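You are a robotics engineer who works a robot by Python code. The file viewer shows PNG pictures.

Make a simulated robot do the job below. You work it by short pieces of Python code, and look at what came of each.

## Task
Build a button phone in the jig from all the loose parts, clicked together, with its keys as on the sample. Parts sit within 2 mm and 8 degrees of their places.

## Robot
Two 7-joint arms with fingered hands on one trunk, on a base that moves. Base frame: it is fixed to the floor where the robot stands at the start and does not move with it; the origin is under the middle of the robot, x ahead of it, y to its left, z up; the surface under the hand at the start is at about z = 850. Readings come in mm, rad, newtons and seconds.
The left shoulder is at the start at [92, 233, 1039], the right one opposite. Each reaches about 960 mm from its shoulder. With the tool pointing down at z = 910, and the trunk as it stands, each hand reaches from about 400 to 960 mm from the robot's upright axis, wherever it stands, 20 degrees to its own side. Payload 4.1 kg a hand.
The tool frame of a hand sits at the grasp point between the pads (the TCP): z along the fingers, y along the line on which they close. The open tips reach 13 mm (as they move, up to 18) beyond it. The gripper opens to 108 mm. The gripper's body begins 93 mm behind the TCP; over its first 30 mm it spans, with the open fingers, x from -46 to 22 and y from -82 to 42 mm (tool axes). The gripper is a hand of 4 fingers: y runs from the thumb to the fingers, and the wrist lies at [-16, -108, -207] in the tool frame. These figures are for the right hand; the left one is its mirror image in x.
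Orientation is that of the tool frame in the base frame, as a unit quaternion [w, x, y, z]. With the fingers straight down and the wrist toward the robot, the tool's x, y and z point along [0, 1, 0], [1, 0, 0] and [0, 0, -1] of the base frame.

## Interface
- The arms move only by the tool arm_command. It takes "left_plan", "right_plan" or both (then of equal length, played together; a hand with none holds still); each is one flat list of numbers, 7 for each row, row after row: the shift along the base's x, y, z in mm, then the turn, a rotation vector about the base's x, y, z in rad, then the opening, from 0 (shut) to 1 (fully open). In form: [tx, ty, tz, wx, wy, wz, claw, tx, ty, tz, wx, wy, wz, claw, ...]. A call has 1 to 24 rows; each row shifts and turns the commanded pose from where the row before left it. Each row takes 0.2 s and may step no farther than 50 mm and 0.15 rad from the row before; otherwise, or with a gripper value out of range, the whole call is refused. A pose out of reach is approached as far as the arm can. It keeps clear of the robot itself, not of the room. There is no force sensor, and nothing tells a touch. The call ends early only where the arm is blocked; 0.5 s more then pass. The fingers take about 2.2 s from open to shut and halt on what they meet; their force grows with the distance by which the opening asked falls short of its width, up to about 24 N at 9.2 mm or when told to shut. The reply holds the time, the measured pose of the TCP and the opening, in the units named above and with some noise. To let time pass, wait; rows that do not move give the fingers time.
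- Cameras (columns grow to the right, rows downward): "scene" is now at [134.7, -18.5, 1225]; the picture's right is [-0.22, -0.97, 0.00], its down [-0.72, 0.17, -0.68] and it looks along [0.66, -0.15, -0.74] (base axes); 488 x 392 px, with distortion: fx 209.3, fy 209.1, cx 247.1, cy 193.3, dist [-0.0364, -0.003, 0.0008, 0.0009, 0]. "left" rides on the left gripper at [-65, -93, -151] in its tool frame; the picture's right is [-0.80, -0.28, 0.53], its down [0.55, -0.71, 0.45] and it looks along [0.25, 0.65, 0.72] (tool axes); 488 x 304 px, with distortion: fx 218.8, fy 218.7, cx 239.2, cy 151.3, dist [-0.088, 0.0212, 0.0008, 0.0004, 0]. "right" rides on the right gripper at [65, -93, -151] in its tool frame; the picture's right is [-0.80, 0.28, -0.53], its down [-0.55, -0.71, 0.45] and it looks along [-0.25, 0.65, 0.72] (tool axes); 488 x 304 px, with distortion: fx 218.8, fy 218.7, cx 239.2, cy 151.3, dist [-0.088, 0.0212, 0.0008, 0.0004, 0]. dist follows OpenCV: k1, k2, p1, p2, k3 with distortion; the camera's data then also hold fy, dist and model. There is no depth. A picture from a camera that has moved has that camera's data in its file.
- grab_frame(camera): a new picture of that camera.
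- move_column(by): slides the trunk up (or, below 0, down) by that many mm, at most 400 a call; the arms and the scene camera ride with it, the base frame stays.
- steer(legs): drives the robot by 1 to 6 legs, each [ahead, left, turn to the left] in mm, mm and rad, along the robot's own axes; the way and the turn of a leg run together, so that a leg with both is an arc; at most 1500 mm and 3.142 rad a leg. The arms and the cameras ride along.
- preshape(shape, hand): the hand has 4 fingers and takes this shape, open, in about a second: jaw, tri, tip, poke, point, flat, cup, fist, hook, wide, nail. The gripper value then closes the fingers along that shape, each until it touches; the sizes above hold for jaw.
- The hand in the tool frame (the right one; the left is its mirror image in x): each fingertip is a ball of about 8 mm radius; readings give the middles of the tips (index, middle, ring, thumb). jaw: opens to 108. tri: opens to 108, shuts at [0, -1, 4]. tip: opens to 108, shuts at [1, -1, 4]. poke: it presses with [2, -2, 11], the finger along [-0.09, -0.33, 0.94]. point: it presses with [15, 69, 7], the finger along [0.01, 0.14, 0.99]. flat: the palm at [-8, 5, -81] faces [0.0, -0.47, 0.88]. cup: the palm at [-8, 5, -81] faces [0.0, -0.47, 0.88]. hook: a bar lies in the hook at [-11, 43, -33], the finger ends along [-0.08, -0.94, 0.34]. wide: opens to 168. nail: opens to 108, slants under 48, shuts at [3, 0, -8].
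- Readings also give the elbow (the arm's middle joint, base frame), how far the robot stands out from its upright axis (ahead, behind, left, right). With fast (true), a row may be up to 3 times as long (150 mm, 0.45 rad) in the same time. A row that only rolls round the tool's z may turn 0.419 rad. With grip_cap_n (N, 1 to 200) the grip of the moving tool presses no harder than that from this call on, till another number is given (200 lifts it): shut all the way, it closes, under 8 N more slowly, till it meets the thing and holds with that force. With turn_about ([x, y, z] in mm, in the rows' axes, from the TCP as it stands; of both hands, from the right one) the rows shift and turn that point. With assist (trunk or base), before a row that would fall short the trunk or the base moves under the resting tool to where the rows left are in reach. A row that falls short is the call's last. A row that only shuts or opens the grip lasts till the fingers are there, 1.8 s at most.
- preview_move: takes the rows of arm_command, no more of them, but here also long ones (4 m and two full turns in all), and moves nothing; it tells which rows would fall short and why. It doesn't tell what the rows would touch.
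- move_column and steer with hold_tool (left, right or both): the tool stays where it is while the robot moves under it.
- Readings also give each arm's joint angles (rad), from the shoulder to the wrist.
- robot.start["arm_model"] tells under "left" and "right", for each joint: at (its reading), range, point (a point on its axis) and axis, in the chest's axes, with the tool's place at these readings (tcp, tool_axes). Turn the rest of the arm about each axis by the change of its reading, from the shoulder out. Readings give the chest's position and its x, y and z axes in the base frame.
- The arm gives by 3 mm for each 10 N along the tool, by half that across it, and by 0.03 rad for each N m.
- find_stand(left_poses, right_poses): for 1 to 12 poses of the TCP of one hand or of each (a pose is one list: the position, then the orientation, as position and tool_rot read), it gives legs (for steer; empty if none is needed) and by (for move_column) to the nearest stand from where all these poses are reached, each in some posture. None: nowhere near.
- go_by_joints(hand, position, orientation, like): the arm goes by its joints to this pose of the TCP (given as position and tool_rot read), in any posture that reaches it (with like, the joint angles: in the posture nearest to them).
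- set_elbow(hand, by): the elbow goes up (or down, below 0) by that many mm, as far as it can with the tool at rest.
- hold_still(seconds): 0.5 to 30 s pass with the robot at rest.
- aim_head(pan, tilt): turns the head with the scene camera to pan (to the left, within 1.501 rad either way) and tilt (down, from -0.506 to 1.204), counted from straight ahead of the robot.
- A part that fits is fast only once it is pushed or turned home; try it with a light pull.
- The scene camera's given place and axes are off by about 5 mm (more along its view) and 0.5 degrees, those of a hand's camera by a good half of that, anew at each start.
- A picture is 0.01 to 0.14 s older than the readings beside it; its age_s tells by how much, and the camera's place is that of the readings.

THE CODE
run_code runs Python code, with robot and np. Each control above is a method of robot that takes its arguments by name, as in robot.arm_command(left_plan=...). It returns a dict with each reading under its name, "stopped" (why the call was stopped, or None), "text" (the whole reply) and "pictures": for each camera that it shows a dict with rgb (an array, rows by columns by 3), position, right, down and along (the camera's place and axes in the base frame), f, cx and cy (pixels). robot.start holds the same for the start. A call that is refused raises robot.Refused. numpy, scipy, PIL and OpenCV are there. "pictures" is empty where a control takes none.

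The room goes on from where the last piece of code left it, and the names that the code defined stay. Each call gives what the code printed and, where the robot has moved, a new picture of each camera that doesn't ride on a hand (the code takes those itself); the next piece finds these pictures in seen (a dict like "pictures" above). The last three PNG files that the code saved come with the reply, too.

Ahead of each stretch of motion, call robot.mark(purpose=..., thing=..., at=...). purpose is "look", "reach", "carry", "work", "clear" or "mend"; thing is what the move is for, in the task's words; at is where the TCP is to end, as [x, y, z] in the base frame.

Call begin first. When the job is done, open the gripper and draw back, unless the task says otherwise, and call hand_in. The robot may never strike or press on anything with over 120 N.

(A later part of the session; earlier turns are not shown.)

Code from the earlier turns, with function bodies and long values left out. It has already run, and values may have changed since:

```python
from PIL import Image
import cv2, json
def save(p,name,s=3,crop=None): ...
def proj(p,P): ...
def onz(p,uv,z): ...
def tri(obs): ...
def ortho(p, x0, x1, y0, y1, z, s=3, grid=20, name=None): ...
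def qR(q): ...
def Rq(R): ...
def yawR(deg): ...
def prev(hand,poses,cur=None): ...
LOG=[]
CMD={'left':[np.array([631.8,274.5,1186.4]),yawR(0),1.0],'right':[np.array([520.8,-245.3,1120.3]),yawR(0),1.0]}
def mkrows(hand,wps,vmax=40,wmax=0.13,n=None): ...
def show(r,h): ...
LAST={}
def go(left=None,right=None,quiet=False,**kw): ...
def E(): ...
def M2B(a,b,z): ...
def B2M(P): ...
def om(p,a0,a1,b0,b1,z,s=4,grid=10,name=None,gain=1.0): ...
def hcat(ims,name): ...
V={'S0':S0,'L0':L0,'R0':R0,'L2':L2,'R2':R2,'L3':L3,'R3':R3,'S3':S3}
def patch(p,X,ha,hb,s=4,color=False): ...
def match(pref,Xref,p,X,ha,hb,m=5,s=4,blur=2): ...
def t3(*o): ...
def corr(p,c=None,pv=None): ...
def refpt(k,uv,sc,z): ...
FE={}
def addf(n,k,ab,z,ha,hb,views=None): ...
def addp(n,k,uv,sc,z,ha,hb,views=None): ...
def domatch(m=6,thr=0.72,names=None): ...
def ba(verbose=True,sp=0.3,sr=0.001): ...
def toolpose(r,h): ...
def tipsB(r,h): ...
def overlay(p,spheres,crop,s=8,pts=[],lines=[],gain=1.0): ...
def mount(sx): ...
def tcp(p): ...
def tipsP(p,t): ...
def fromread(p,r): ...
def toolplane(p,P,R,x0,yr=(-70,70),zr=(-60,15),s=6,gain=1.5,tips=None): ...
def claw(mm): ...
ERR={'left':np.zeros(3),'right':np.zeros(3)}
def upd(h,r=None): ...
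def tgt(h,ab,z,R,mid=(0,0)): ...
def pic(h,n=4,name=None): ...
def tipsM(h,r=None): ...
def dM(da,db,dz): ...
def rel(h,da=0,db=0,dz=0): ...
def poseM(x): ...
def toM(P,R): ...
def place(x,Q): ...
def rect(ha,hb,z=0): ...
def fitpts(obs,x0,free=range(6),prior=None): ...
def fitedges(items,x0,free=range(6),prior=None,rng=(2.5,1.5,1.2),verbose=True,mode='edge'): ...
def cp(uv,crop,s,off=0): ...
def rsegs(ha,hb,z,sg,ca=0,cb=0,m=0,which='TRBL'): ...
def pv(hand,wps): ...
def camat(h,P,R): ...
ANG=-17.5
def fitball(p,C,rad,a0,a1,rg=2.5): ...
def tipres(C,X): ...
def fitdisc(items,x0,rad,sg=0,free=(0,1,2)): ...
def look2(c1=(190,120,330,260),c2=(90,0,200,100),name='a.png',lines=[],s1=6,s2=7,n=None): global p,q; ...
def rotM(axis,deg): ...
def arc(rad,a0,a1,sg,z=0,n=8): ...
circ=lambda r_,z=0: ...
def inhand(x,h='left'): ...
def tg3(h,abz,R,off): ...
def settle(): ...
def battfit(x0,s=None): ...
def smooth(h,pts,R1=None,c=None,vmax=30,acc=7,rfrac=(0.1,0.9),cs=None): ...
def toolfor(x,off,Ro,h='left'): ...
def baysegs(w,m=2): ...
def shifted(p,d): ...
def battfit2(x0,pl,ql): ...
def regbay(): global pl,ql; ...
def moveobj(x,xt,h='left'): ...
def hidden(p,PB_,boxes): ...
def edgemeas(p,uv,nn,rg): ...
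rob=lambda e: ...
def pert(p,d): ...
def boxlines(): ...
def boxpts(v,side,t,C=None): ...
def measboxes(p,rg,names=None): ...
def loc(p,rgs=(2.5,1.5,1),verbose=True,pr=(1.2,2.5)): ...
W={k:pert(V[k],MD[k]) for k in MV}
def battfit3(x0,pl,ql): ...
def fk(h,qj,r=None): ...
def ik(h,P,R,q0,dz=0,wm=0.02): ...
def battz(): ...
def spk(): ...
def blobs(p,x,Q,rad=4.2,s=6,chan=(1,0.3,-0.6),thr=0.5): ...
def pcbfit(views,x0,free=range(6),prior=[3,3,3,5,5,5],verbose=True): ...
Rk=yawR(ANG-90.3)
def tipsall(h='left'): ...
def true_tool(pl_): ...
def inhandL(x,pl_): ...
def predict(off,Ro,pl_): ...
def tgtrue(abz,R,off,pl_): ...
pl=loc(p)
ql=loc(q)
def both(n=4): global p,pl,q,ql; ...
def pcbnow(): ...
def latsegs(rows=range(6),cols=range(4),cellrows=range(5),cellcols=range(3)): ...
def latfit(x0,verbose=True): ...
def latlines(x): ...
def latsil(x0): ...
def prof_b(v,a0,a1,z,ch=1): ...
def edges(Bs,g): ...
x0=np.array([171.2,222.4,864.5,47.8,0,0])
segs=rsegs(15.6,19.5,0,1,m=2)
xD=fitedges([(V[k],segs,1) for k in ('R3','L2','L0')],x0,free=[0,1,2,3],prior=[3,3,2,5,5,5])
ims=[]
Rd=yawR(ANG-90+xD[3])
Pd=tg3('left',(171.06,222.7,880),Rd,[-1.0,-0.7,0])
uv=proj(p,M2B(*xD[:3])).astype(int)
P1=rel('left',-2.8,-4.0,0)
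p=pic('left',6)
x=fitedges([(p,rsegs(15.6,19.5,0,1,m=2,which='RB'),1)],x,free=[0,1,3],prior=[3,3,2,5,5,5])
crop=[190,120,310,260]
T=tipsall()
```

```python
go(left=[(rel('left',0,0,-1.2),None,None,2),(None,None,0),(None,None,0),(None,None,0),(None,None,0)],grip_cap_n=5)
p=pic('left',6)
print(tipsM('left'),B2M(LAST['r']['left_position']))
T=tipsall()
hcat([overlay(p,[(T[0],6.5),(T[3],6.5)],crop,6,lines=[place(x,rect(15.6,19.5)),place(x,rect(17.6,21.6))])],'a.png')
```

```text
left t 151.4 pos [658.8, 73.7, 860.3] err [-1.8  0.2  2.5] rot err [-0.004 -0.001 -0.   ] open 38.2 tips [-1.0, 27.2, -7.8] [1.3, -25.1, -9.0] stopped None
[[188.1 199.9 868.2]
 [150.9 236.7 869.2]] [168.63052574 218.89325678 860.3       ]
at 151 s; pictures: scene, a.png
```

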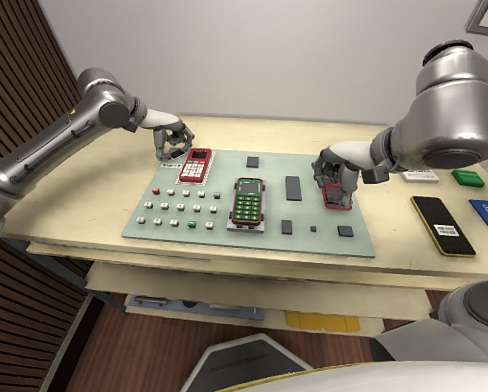

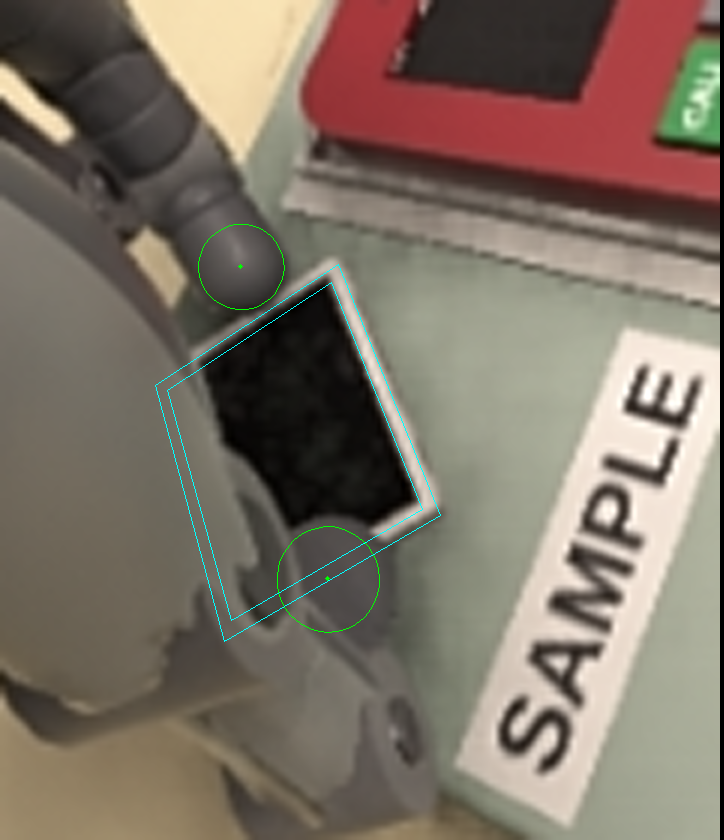

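```python
for l in LOG:
    T=np.array(l['left_fingertips'])
    print(l['t'],np.round(B2M(l['left_position']),1),l['left_opening'],T[0],T[3],round(float(T[0,1]-T[3,1]),1))
```

```text
5.0 [  43.3  280.  1030.2] 46.8 [-0.3 29.5 -8.8] [  2.1 -31.8  -9. ] 61.3
6.8 [ 60.4 234.  925.2] 46.8 [-0.3 29.5 -8.8] [  2.1 -31.8  -9. ] 61.3
9.8 [ 62.2 228.2 868.8] 38.5 [-1.4 27.4 -7.3] [  0.3 -28.3  -9.2] 55.7
10.8 [ 60.6 229.8 861.4] 36.3 [-0.9 25.9 -8.4] [  1.1 -26.5  -9.1] 52.4
11.3 [ 60.6 229.7 861.1] 36.2 [-0.9 25.9 -8.4] [  1.1 -27.2  -8.9] 53.1
12.4 [ 60.6 230.1 860.9] 29.2 [-1.1 21.8 -9.3] [ -0.6 -21.3  -9.3] 43.1
13.4 [ 61.1 231.3 883.7] 26.4 [-2.3 21.4 -7.3] [  0.3 -21.7  -8.4] 43.1
18.2 [-17.4  -2.  907.8] 0.0 [-3.   6.4 -8.4] [-2.6 -4.8 -9.5] 11.2
21.4 [ 89.6  -6.4 891. ] 24.3 [-0.2 18.1  4.2] [  0.7 -21.4   2.7] 39.5
23.7 [ 90.8  69.4 873. ] 24.7 [ 0.2 20.5  3.6] [  0.7 -21.4   2.7] 41.9
25.8 [ 90.   83.8 878.7] 22.3 [ 0.2 20.5  3.6] [  1.1 -20.7   3.8] 41.2
27.3 [ 90.   83.6 873.5] 21.7 [-0.9 19.3  4.4] [  0.4 -19.2   3.7] 38.5
28.8 [ 91.2  82.9 874.9] 0.1 [-2.5  6.6  4.5] [-0.9 -8.4  2.6] 15.0
29.6 [ 90.9  83.7 885.7] 0.1 [-1.6  5.   4.2] [-0.9 -8.4  2.6] 13.4
31.3 [ 90.8  81.5 873.4] 19.0 [ 0.2 15.4  4.5] [  0.1 -16.9   2.8] 32.3
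32.4 [ 91.1  85.8 874.2] 17.8 [-0.9 15.3  3.2] [  0.5 -14.8   3.4] 30.1
33.9 [ 92.2  86.9 872.9] 14.3 [-1.6 10.3  2.5] [  0.3 -13.    2.4] 23.3
35.0 [ 90.9  81.1 903.5] 28.0 [-0.1 20.4  4.5] [  1.2 -22.1   3. ] 42.5
38.8 [ 91.   86.6 865.9] 25.9 [-2.6 19.8 -8.4] [  0.2 -20.4  -9.5] 40.2
39.9 [ 91.8  88.5 860.2] 26.3 [-2.6 19.8 -8.4] [  0.2 -20.4  -9.5] 40.2
41.6 [ 91.4  87.7 861.8] 7.0 [-3.  11.6 -7.1] [ -0.9 -12.   -8.7] 23.6
42.5 [ 92.1  88.4 868.6] 7.6 [-2.6 12.5 -7.2] [ -1.6 -11.9  -9. ] 24.4
45.3 [ 37.6   1.6 884.1] 7.0 [-2.6 12.5 -7.2] [ -1.6 -11.9  -9. ] 24.4
46.3 [ 39.    1.3 876.7] 7.7 [-3.  11.6 -6.9] [ -1.6 -11.9  -8.5] 23.5
47.9 [ 39.6   3.6 878. ] 7.7 [-3.  11.6 -6.9] [ -1.8 -11.9  -8.4] 23.5
48.6 [ 39.4   3.7 878.1] 7.7 [-3.  11.6 -6.9] [ -1.8 -11.9  -8.4] 23.5
50.6 [ 39.3  13.1 905.9] 16.9 [-1.7 17.3 -6.7] [ -1.7 -16.8  -8.8] 34.1
53.5 [ 67.9 226.8 879.2] 32.4 [-0.7 23.7 -7.4] [  1.1 -24.5  -8.9] 48.2
55.0 [ 66.2 226.1 860.2] 32.7 [-0.4 23.9 -7.7] [  1.1 -24.5  -8.9] 48.4
55.5 [ 65.1 226.8 860.5] 34.7 [-0.4 23.9 -7.7] [  1.1 -24.5  -8.9] 48.4
56.4 [ 65.4 225.5 861.1] 29.9 [-1.  23.9 -8.7] [ -0.1 -21.3  -8.7] 45.2
57.2 [ 66.1 226.4 870.2] 27.7 [-1.4 21.4 -8.2] [ -0.1 -20.9  -9. ] 42.3
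59.3 [ 58.7 225.9 861.5] 34.0 [-0.9 23.3 -8.1] [  1.6 -25.4  -8.6] 48.7
60.9 [ 58.7 223.8 860.5] 27.5 [-2.2 21.3 -7.5] [  0. -23. -10.] 44.3
61.8 [ 57.9 226.5 871.1] 25.0 [-2.  21.4 -7.8] [ -0.2 -21.   -8.3] 42.4
67.3 [-2.670e+01 -3.000e-01  8.964e+02] 24.9 [-2.  21.4 -7.8] [ -0.2 -21.   -8.3] 42.4
68.7 [-2.490e+01  5.000e-01  8.835e+02] 25.2 [-0.8 22.1 -7.1] [ -0.2 -22.2  -9. ] 44.3
69.4 [-25.5   1.3 881.5] 25.5 [-0.8 22.1 -7.1] [ -0.2 -22.2  -9. ] 44.3
71.9 [ -4.3  14.9 913.5] 34.6 [-0.9 24.6 -7.8] [  1.  -24.9  -8.9] 49.5
74.7 [-13.9   5.4 893.1] 0.0 [-2.1 -1.   3.9] [ -5.8  -3.9 -43.6] 2.9
75.4 [-13.2   6.2 893.6] 0.0 [-2.1 -1.   3.9] [ -5.8  -3.9 -43.6] 2.9
76.4 [-14.1   8.2 891.7] 0.0 [-3.1  0.6  3.6] [ -5.8  -3.9 -43.6] 4.5
77.3 [-14.4   7.6 891.4] 0.0 [-2.6 -0.8  3.1] [ -6.   -4.3 -43. ] 3.5
78.9 [3.830e+01 2.000e-01 8.996e+02] 0.0 [-2.   0.9  2.5] [ -5.9  -3.1 -44.3] 4.0
79.8 [ 38.9   2.8 891.8] 0.0 [-2.   0.9  2.5] [ -5.9  -3.1 -44.3] 4.0
80.9 [ 40.7   3.2 888.6] 0.0 [-3.1 -1.   3.3] [ -6.2  -3.5 -44.9] 2.5
82.1 [ 48.3  -8.  917. ] 0.0 [-1.9  1.   3. ] [ -6.3  -2.8 -44.4] 3.8
85.6 [  58.7 -109.4  886.2] 69.4 [-9.  41.5  4. ] [  3.5 -41.6   3.4] 83.1
86.7 [  57.6 -107.   874.1] 69.4 [-9.  41.5  4. ] [  3.5 -41.6   3.4] 83.1
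88.5 [  59.  -107.4  874.5] 51.5 [-10.   33.2   3.6] [  2.9 -35.1   2.9] 68.3
89.8 [  58.7 -107.3  888.3] 32.4 [-9.  24.1  5.1] [  1.4 -25.9   2.8] 50.0
93.6 [2.20e+00 9.00e-01 9.05e+02] 0.1 [-8.2  4.5  4.2] [-1.4 -6.9  3.3] 11.4
96.3 [  59.  -105.5  882.1] 64.0 [-9.  39.6  4.1] [  4.5 -40.1   3.8] 79.7
97.4 [  59.1 -103.5  873.2] 58.7 [-9.3 36.4  4. ] [  3.5 -37.3   3.4] 73.7
98.3 [  58.9 -102.4  873.8] 58.4 [-9.3 36.4  4. ] [  3.5 -37.3   3.4] 73.7
99.6 [  59.4 -104.3  873.2] 51.7 [-8.9 32.1  4.4] [  3.3 -36.2   3.4] 68.3
100.7 [  59.5 -105.2  879.1] 45.4 [-9.9 29.2  4.4] [  2.8 -30.7   2.9] 59.9
102.1 [  59.2 -101.3  872.8] 60.2 [-8.9 38.2  3.9] [  3.9 -38.6   2.2] 76.8
103.8 [  58.6 -101.1  875. ] 50.4 [-9.4 32.2  4. ] [  3.  -35.1   3.1] 67.3
105.1 [  57.8 -103.   879.2] 40.9 [-9.8 25.9  4.2] [  2.4 -27.7   1.8] 53.6
106.8 [  57.9 -102.3  900.4] 58.3 [-8.8 37.5  3.5] [  3.2 -37.3   2.3] 74.8
108.9 [  57.  -102.8  893.3] 73.7 [-0.2 38.9  0. ] [  4.9 -47.7   3.3] 86.6
110.9 [ 58.2 -94.1 875.8] 57.3 [ 0.2 37.5 -2.4] [  2.9 -37.7  -4. ] 75.2
111.8 [ 57.  -95.9 869.5] 57.2 [ 0.2 37.5 -2.4] [  2.9 -37.7  -4. ] 75.2
113.3 [ 56.6 -96.7 882.6] 58.8 [ 0.1 37.1 -1.6] [  2.9 -37.7  -4. ] 74.8
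114.8 [  57.3 -111.8  869.6] 58.8 [ 0.1 37.1 -1.6] [  2.9 -37.7  -4. ] 74.8
116.7 [  56.5 -111.7  868.4] 52.8 [-0.3 31.1 -4.6] [  1.7 -31.9  -6.8] 63.0
119.1 [  56.  -111.4  878. ] 40.6 [-1.5 27.1 -8.2] [  0.9 -27.6  -8.1] 54.7
121.9 [ 1.300e+00 -4.000e-01  8.934e+02] 40.6 [-1.5 27.1 -8.2] [  0.9 -27.6  -8.1] 54.7
122.6 [  3.7  -1.7 889.8] 40.6 [-1.5 27.1 -8.2] [  0.9 -27.6  -8.1] 54.7
123.3 [  3.   -2.1 886.8] 40.1 [-1.5 27.1 -8.2] [  0.9 -27.6  -8.1] 54.7
124.0 [  1.   -1.5 885.5] 40.1 [-1.5 27.1 -8.2] [  0.9 -27.6  -8.1] 54.7
126.0 [ 1.000e-01 -6.000e-01  9.074e+02] 56.0 [ 0.  35.1 -2.9] [  3.1 -36.9  -4.9] 72.0
128.3 [ 1.300e+00 -5.000e-01  8.809e+02] 28.0 [-0.3 20.7 -7.8] [ -0.2 -21.3  -8.8] 42.0
130.6 [146.1   5.2 905.2] 55.8 [ 0.2 34.3 -3.7] [  2.7 -36.2  -5.6] 70.5
131.9 [143.5   3.2 872.8] 55.8 [ 0.2 34.3 -3.7] [  2.7 -36.2  -5.6] 70.5
132.9 [144.1   3.8 867.3] 55.8 [ 0.2 34.3 -3.7] [  2.7 -36.2  -5.6] 70.5
134.4 [146.1   3.8 865.6] 50.5 [-0.1 31.3 -7. ] [  2.  -31.4  -7. ] 62.7
136.1 [144.4   3.5 877.1] 47.0 [ 0. 30. -8.] [  1.9 -32.   -7.8] 62.0
140.2 [-24.8  -1.8 890.4] 47.0 [ 0. 30. -8.] [  1.9 -32.   -7.8] 62.0
141.1 [-23.1  -1.6 884.4] 46.5 [ 0. 30. -8.] [  1.7 -32.2  -9.2] 62.2
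142.6 [-23.5  -2.3 900.9] 54.9 [ 0.6 34.2 -5.2] [  2.6 -34.6  -5.4] 68.8
144.6 [-14.9   5.  883.4] 27.8 [-1.3 21.2 -8. ] [ -0.3 -22.3  -9.4] 43.5
145.6 [ -9.4   4.4 912.3] 26.9 [-1.  21.7 -6.6] [ -0.3 -22.3  -9.4] 44.0
148.7 [171.5 222.8 880.4] 47.5 [ 0.5 31.1 -7.9] [  1.5 -32.7  -9.3] 63.8
150.0 [168.2 218.6 860.6] 47.5 [ 0.5 31.1 -7.9] [  1.5 -32.7  -9.3] 63.8
151.4 [168.6 218.9 860.3] 38.2 [-1.  27.2 -7.8] [  1.3 -25.1  -9. ] 52.3
at 151 s; pictures: none, as the robot has not moved
```

```python
robot.mark(purpose='carry',thing='display',at=M2B(35.5,0.2,883).tolist())
go(left=[(rel('left',0,0,4),None,None,2),(rel('left',0,0,14),None,None,5)])
p=pic('left',6)
print(tipsM('left'),B2M(LAST['r']['left_position']))
T=tipsall()
x1=x+[0,0,11,0,0,0]
hcat([overlay(p,[(T[0],6.5),(T[3],6.5)],crop,6,lines=[place(x1,rect(15.6,19.5)),place(x1,rect(17.6,21.6))])],'a.png')
```

```text
left t 152.5 pos [658.8, 73.7, 873.8] err [-1.8  0.2  2. ] rot err [ 0.  0. -0.] open 36.9 tips [-1.0, 27.2, -7.8] [1.3, -25.1, -9.0] stopped None
[[188.1 199.9 881.6]
 [150.9 236.7 882.8]] [168.63052574 218.89325678 873.8       ]
at 153 s; pictures: scene, a.png
```

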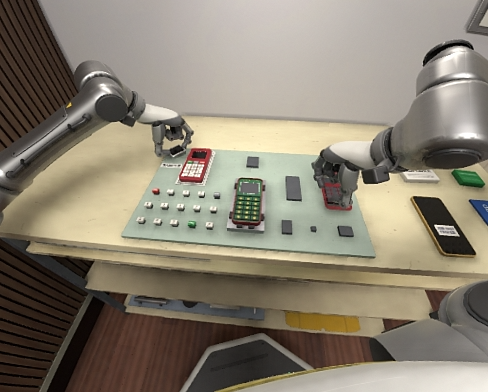

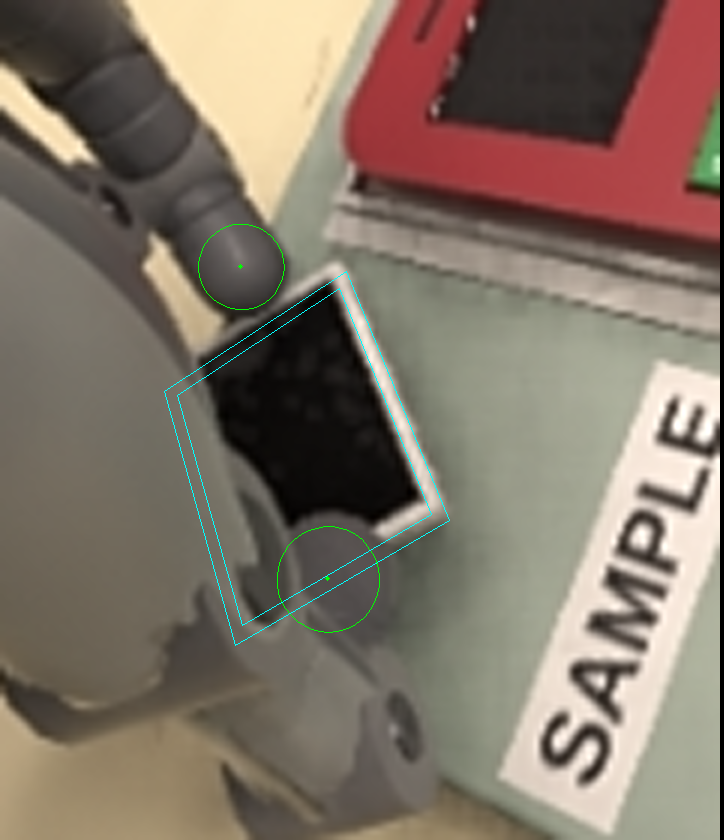

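```python
xO=fitedges([(W[k],rsegs(18,22,0,'L',m=2),1) for k in ('R11','L11','R12')],[35.5,0.2,881.6,-0.2,0,0],free=[0,1,3],prior=[3,3,2,5,5,5])
hcat([om(W[k],5,68,-32,32,881.6,s=7,gain=1.2) for k in ('L11','R11')],'b.png')
xh=fitedges([(p,rsegs(15.6,19.5,0,1,m=2,which='RB'),1)],x+[0.3,-0.6,13.5,0,0,0],free=[0,1,3],prior=[3,3,2,5,5,5])
hcat([overlay(p,[],crop,6,lines=[place(xh,rect(15.6,19.5)),place(xh,rect(17.6,21.6))])],'a.png')
Pt,Rt=moveobj(xh,[xO[0],xO[1],896,-0.2,0,0])
print(B2M(Pt),(Rt*Rk.inv()).as_rotvec(degrees=True))
```

```text
edge fit [ 3.524e+01 -2.000e-02  8.816e+02 -2.800e-01  0.000e+00  0.000e+00] n [76, 108, 48] med px [0.1, 0.0, 0.1]
edge fit [170.35 221.25 878.09  48.24   0.     0.  ] n [40] med px [0.1]
[3.41034224e+01 8.25312464e-02 8.89712186e+02] [ 0.          0.         -0.23313095]
at 153 s; pictures: b.png, a.png
```

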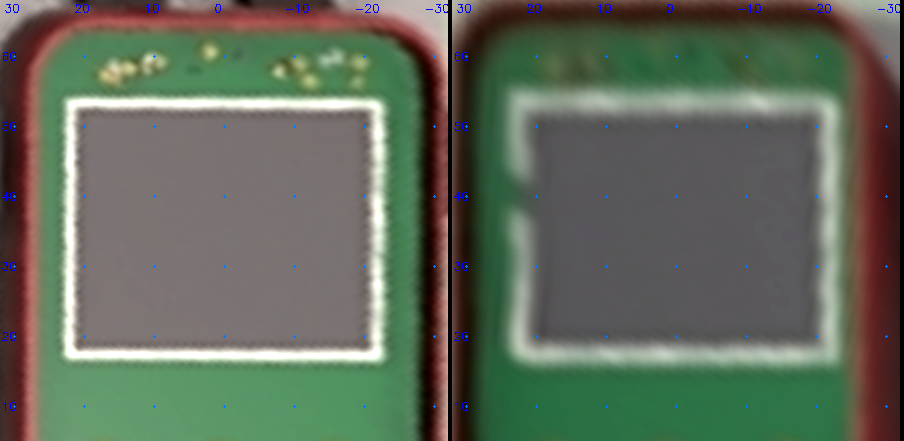

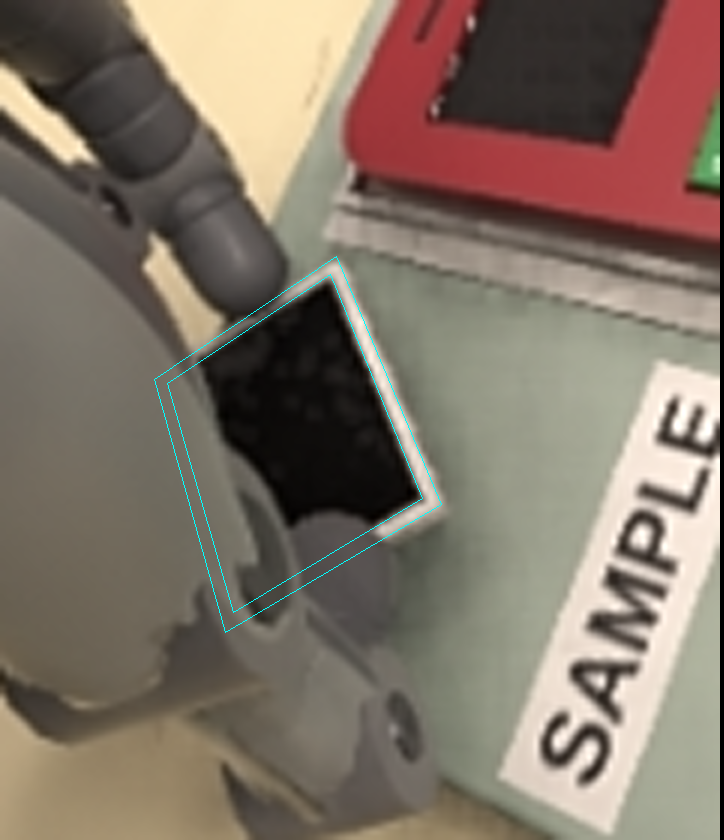

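```python
Pt,Rt=moveobj(xh,[35.3,0.1,896,-0.2,0,0])
P0=CMD['left'][0]
go(left=smooth('left',[P0+[0,0,30],Pt+[0,0,14]+dM(15,25,0),Pt],Rt,None,vmax=28,acc=5,rfrac=(0.12,0.85)))
both(6)
print(B2M(true_tool(pl)[0]))
xg=np.array([35.3,0.1,896,-0.2,0,0])
def cropat(v,X,w=45,h=40):
    uv=proj(v,M2B(*X[:3])).astype(int); return [max(0,uv[0]-w),max(0,uv[1]-h),min(488,uv[0]+w),min(304,uv[1]+h)]
def dshow(x,name='a.png'):
    hcat([overlay(v,[],cropat(v,x),7,lines=[place(x,rect(15.6,19.5)),place(x,rect(17.6,21.6))],gain=g) for v,g in((pl,1.1),(ql,1.5))],name)
dshow(xg)
```

```text
left t 156.0 pos [462.1, -94.3, 890.9] err [-2.7  0.1  1.2] rot err [-0.002  0.     0.004] open 36.9 tips [-1.0, 27.2, -7.8] [1.3, -25.1, -9.0] stopped None
[ 31.99967244  -1.34661549 890.58838286]
at 156 s; pictures: scene, a.png
```

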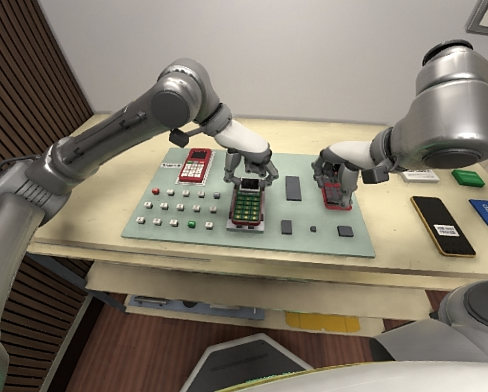

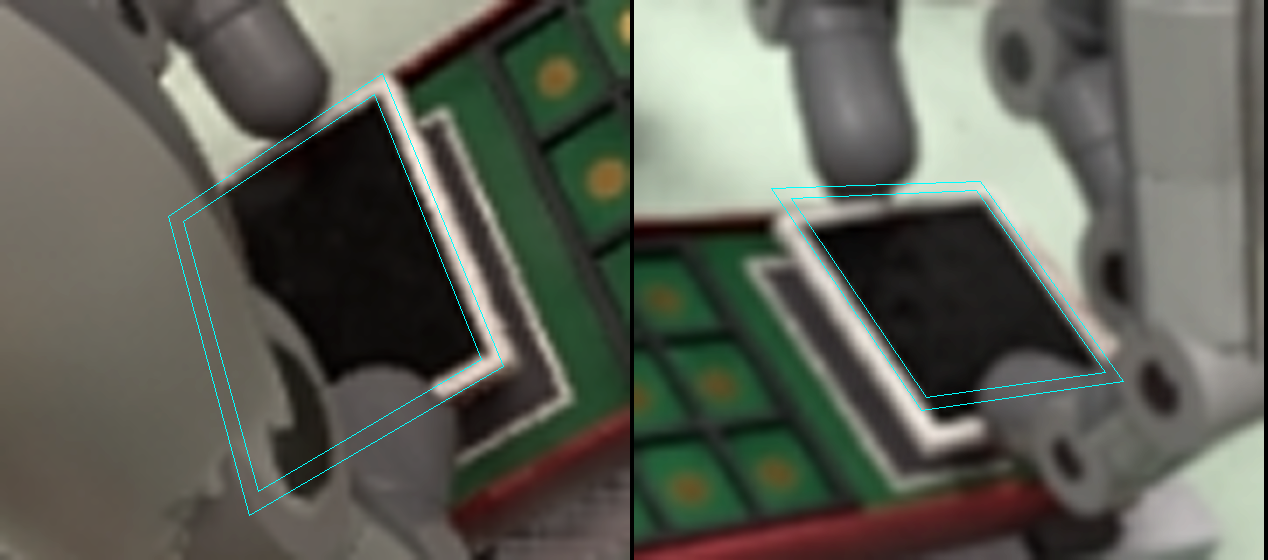

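```python
def seg(Q0,Q1,sg): return (Q0,Q1,sg)
ha,hb=15.6,19.5
sl=[seg([-ha,-hb+2,0],[-ha,hb-2,0],1),seg([-8,-hb,0],[-ha+1.5,-hb,0],1),seg([-ha+1.5,hb,0],[-10,hb,0],1),seg([12,-hb,0],[4,-hb,0],1)]
sr=[seg([-ha,-hb+2,0],[-ha,hb-2,0],1),seg([ha-2,hb,0],[-ha+2,hb,0],-1),seg([ha,hb-2,0],[ha,-8,0],1),seg([-9,-hb,0],[-ha+1.5,-hb,0],1)]
xg=fitedges([(pl,sl,1),(ql,sr,1)],[34,-1.2,894.5,0,-7,0],prior=[3,3,3,5,10,5],rng=(3,2,1.2))
dshow(xg)
```

```text
edge fit [ 3.5570e+01 -1.9000e+00  8.9431e+02  4.3000e-01 -6.3600e+00  3.5000e-01] n [34, 51] med px [0.12, 0.2]
at 156 s; pictures: a.png
```

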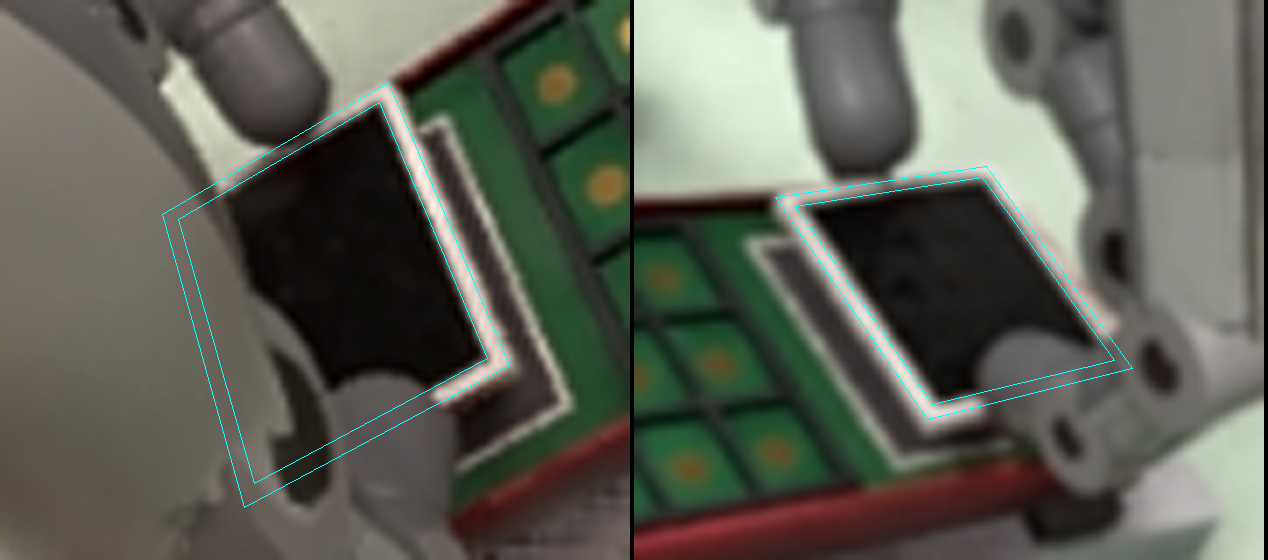

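```python
offD,RoD=inhandL(xg,pl)
Pt,Rt=moveobj(xg,[35.3,0.1,887.3,-0.2,-0.5,0])
P0=CMD['left'][0]
go(left=[(np.r_[Pt[:2],P0[2]-2.5],Rt,None,4),(Pt,None,None,2.5)])
both(6)
xg=predict(offD,RoD,pl);print(np.round(xg,2))
xg=fitedges([(pl,sl,1),(ql,sr,1)],xg,prior=[3,3,3,5,10,5],rng=(2,1.5,1.2))
dshow(xg)
```

```text
left t 157.1 pos [462.5, -93.4, 884.7] err [-2.3 -1.1  1.6] rot err [-0.003  0.002  0.   ] open 36.9 tips [-1.0, 27.2, -7.8] [1.3, -25.1, -9.0] stopped None
[ 3.5190e+01 -2.0000e-02  8.8767e+02 -3.2000e-01 -3.2000e-01 -7.0000e-02]
edge fit [ 3.5110e+01  7.0000e-02  8.8763e+02 -6.8000e-01  2.4000e-01 -8.4000e-01] n [34, 49] med px [0.11, 0.23]
at 157 s; pictures: scene, a.png
```

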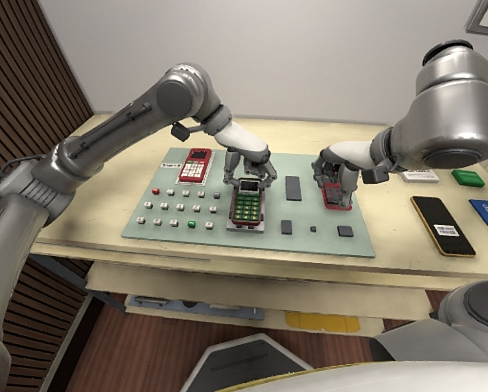

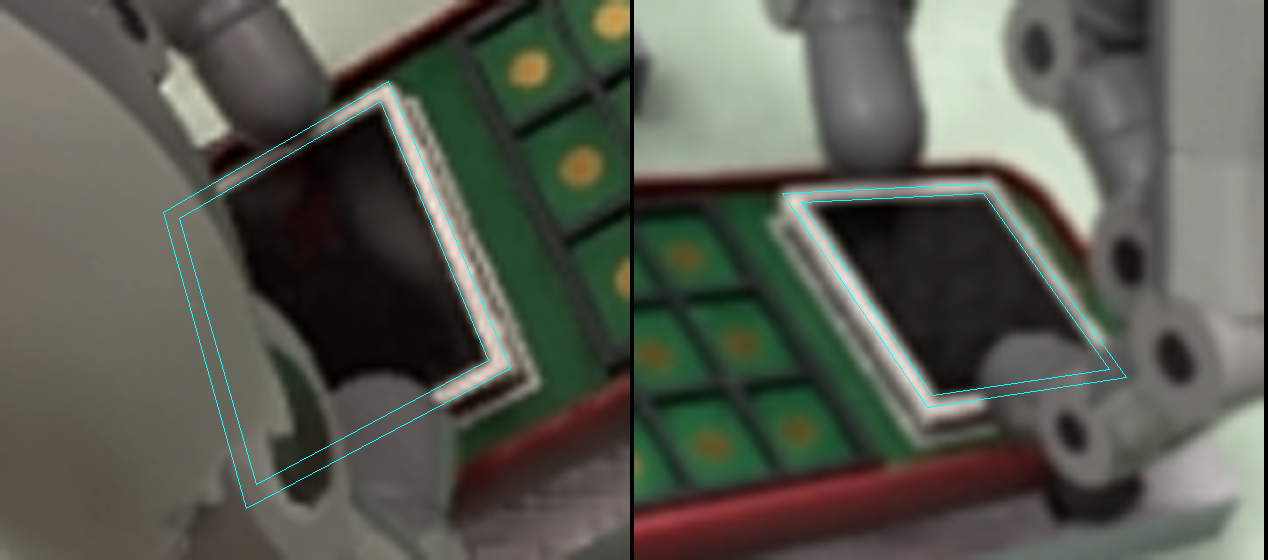

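```python
go(left=[(rel('left',0.2,0,-2.2),None,None,1.1)])
both(4)
xg=fitedges([(pl,sl,1),(ql,sr,1)],predict(offD,RoD,pl),prior=[3,3,3,5,10,5],rng=(2,1.5,1.2))
robot.mark(purpose='clear',thing='display',at=rel('left',0,0,11).tolist())
go(left=[(None,None,46/108),(rel('left',0,0,1),None,None),(rel('left',0,0,3),None,None),(rel('left',1,0,11),None,None,4)])
both(6)
xg=fitedges([(pl,sl,1),(ql,sr,1)],[35.3,0.1,885.6,-0.2,0,0],prior=[3,3,3,5,10,5],rng=(2.5,1.5,1.2))
dshow(xg)
print(B2M(true_tool(pl)[0]))
```

```text
left t 157.8 pos [463.4, -92.4, 884.3] err [-1.6 -0.   3.4] rot err [-0.001  0.002  0.   ] open 37.3 tips [-1.0, 27.2, -7.8] [1.3, -25.1, -9.0] stopped None
edge fit [ 3.5620e+01  2.5000e-01  8.8637e+02 -6.2000e-01 -1.4000e-01 -6.7000e-01] n [34, 49] med px [0.1, 0.22]
left t 160.2 pos [465.2, -93.3, 892.5] err [-0.8 -0.6  0.6] rot err [-0.001  0.002  0.   ] open 48.3 tips [-0.1, 31.4, -8.4] [2.3, -32.2, -9.2] stopped None
edge fit [ 3.5070e+01  1.6000e-01  8.8627e+02 -4.5000e-01  7.0000e-02 -1.5400e+00] n [35, 49] med px [0.1, 0.19]
[ 32.65812751   1.04065993 892.65362887]
at 160 s; pictures: scene, a.png
```

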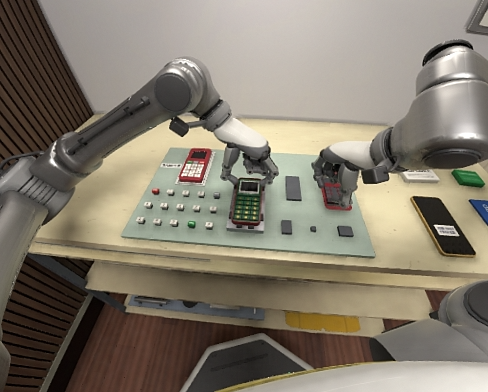

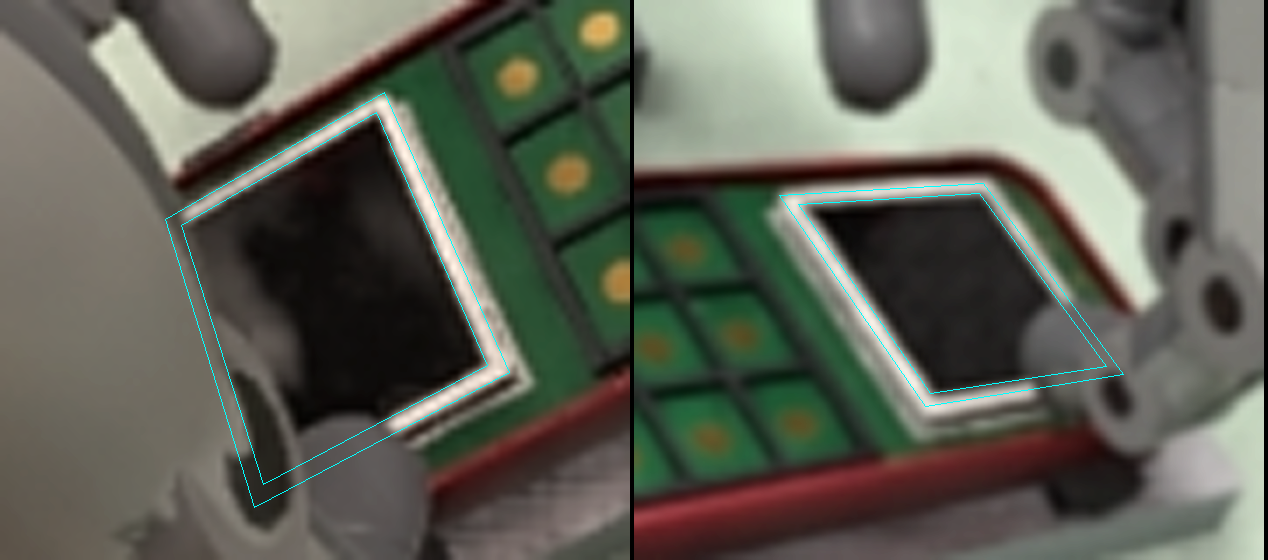

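```python
Pp=tgtrue((35.2,0.15,891),Rk,[-1.2,-0.4,0],pl)
robot.mark(purpose='work',thing='display',at=M2B(36,0,884).tolist())
go(left=[(Pp,Rk,18/108,1.5),(None,None,None),(None,None,None),(Pp+[0,0,-4],None,None,4),(Pp+[0,0,-9],None,None,1.7)],grip_cap_n=200)
both(6)
print(B2M(true_tool(pl)[0]))
xg2=fitedges([(pl,sl,1),(ql,sr,1)],[35.3,0.1,885.6,-0.2,0,0],prior=[3,3,3,5,10,5],rng=(2,1.5,1.2))
dshow(xg2)
```

```text
left t 162.3 pos [467.6, -96.2, 884.2] err [-1.6 -1.2  2.9] rot err [0.005 0.003 0.003] open 17.9 tips [-1.7, 15.4, -8.4] [-0.7, -17.1, -9.2] stopped None
[ 3.67620633e+01 -6.44223495e-01  8.83916862e+02]
edge fit [ 3.4680e+01  2.8000e-01  8.8491e+02 -7.0000e-02 -5.4000e-01 -5.5000e-01] n [35, 45] med px [0.1, 0.49]
at 162 s; pictures: scene, a.png
```

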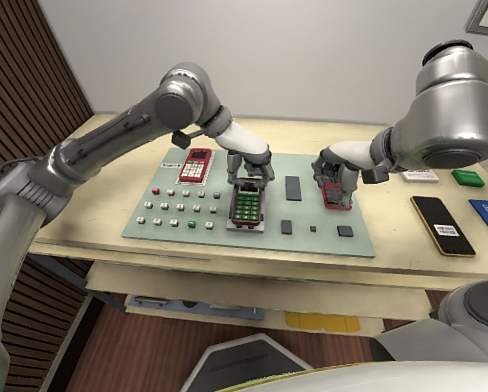

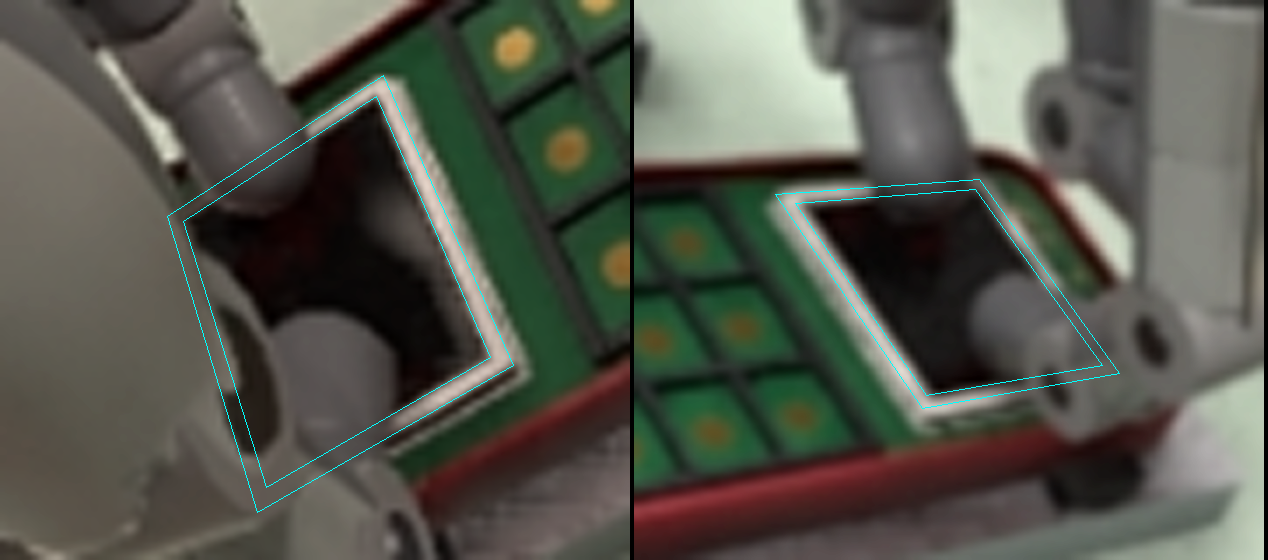

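```python
ims=[]
for k in ('k#','k0','kMENU'):
    v=W['L12'];ims.append(overlay(v,[],cropat(v,FE[k]['X']-[0,0,3],20,20),11))
hcat(ims,'a.png')
ims=[]
for k in ('k#','k0','kCALL'):
    v=ql;ims.append(overlay(v,[],cropat(v,FE[k]['X']-[0,0,3],18,18),12,gain=1.4))
hcat(ims,'b.png')
save(p,'l.png',2)
```

```text
at 162 s; pictures: a.png, b.png, l.png
```

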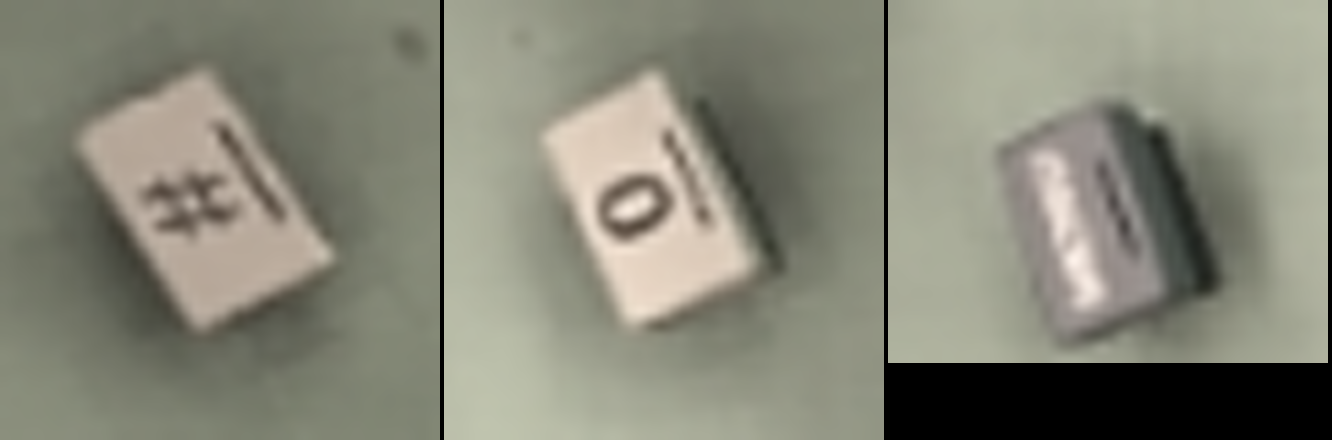

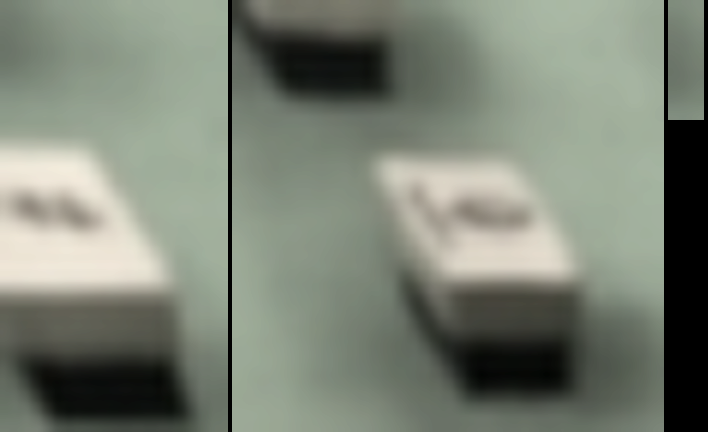

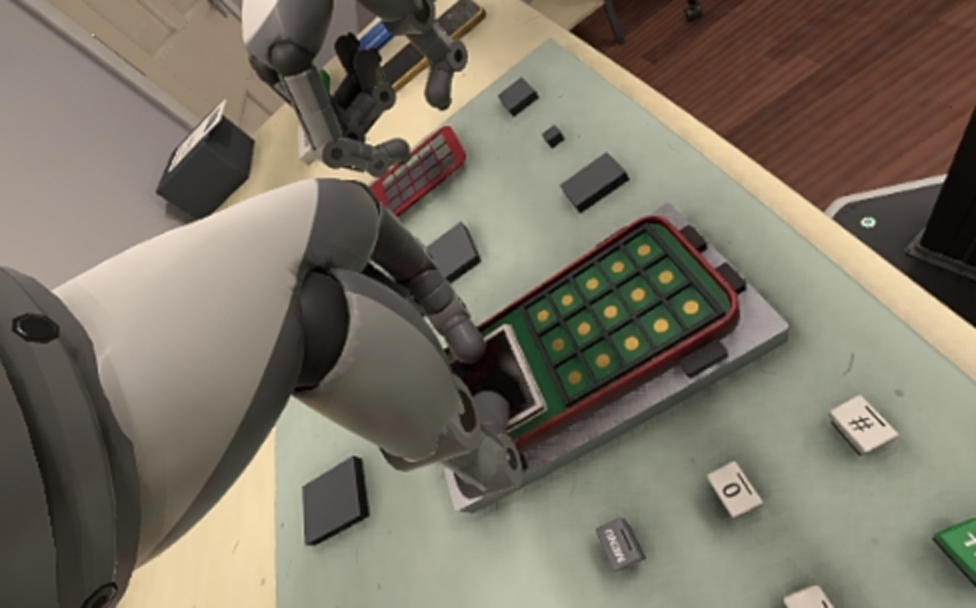

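```python
def kom(v,X,h=13,s=12,gain=1): return om(v,X[0]-h,X[0]+h,X[1]-h,X[1]+h,X[2],s=s,grid=5,gain=gain)
hcat([kom(v,FE['k0']['X'],gain=g) for v,g in((W['L12'],1),(pl,1),(ql,1.2),(W['L11'],1))],'a.png')
hcat([kom(v,FE['k#']['X'],gain=g) for v,g in((W['L12'],1),(pl,1),(ql,1.2),(W['L11'],1))],'b.png')
# side face of key 0 seen by the right camera, on the plane b = const
def sideom(v,a0,a1,b,z0,z1,s=16,gain=1.3):
    As=a0+(np.arange(int((a1-a0)*s))+.5)/s;Zs=z1-(np.arange(int((z1-z0)*s))+.5)/s
    ZZ,AA=np.meshgrid(Zs,As,indexing='ij');uv=proj(v,M2B(AA,b,ZZ)).astype(np.float32)
    im=np.clip(cv2.remap(v['rgb'],uv[...,0],uv[...,1],cv2.INTER_CUBIC)*float(gain),0,255).astype(np.uint8)
    for z in range(int(z0)+1,int(z1),2): cv2.putText(im,str(z),(0,int((z1-z)*s)+4),0,.38,(0,0,255),1); cv2.line(im,(30,int((z1-z)*s)),(40,int((z1-z)*s)),(0,0,255))
    return im
hcat([sideom(ql,-40,-12,77.1-7.3,857,880),sideom(ql,-80,-55,77.2-7.3,857,880)],'c.png')
```

```text
at 162 s; pictures: a.png, b.png, c.png
```

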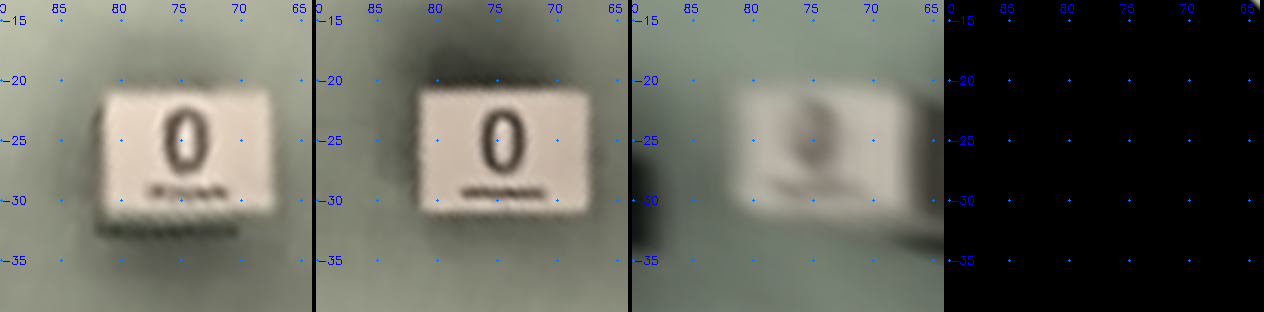

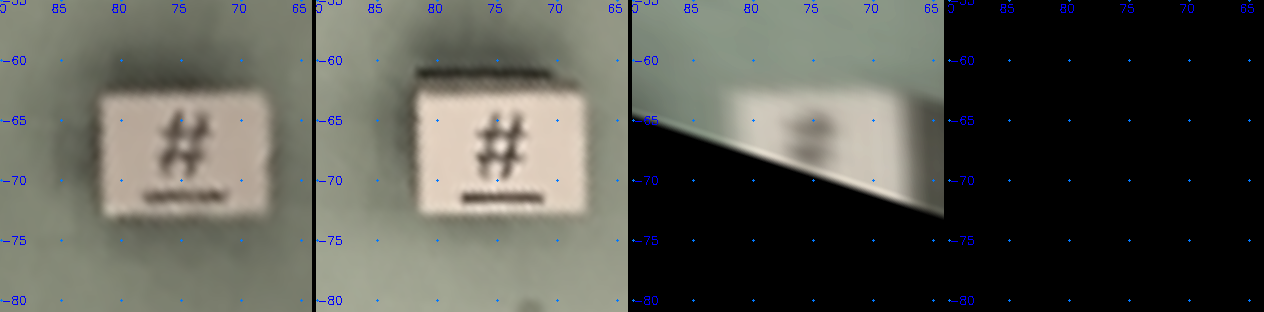

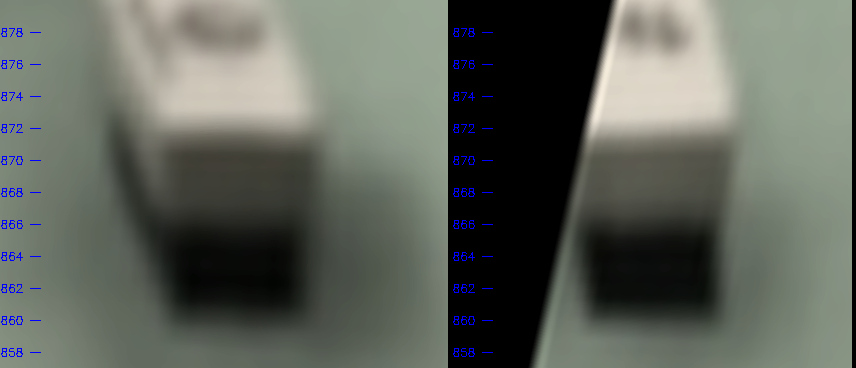

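```python
def centroid(v,a,b,z,h=5):
    im,ok=patch(v,(a,b,z),h,h,s=8,color=True)
    if not ok: return None
    g=im[...,0]-np.median(im[...,0]); g=np.clip(g-0.3*g.max(),0,None)
    I,J=np.indices(g.shape); return a+h-((g*I).sum()/g.sum()+.5)/8, b+h-((g*J).sum()/g.sum()+.5)/8
for nm,v in (('L11',W['L11']),('R11',W['R11']),('now L',pl),('now R',ql)):
    C=np.array([[centroid(v,1.3-12.6*i,0.2+16.5*(1-j),881.6,4.5) for j in range(3)] for i in range(5)])
    print(nm,'a',np.round(C[...,0].mean(1),2),'b',np.round(C[...,1].mean(0),2),'db/da',round(float(C[0,:,1].mean()-C[4,:,1].mean()),2))
ims=[om(v,-85,32,58,245,874,s=4) for v in (V['L2'],V['L3'])]
Image.fromarray(np.vstack(ims)).save('a.png')
ims=[om(v,-85,32,58,245,874,s=4) for v in (V['R3'],pl)]
Image.fromarray(np.vstack(ims)).save('b.png')
```

```text
L11 a [  1.41 -11.12 -23.71 -36.15 -48.85] b [ 16.93   0.33 -16.25] db/da -0.3
R11 a [  1.44 -11.19 -23.75 -36.4  -49.08] b [ 16.82   0.2  -16.38] db/da 0.0
now L a [  1.09 -11.44 -23.97 -36.51 -49.04] b [ 17.06   0.46 -16.03] db/da -0.32
now R a [  1.26 -11.27 -23.65 -36.26 -48.86] b [ 16.82   0.21 -16.43] db/da -0.08
at 162 s; pictures: a.png, b.png
```

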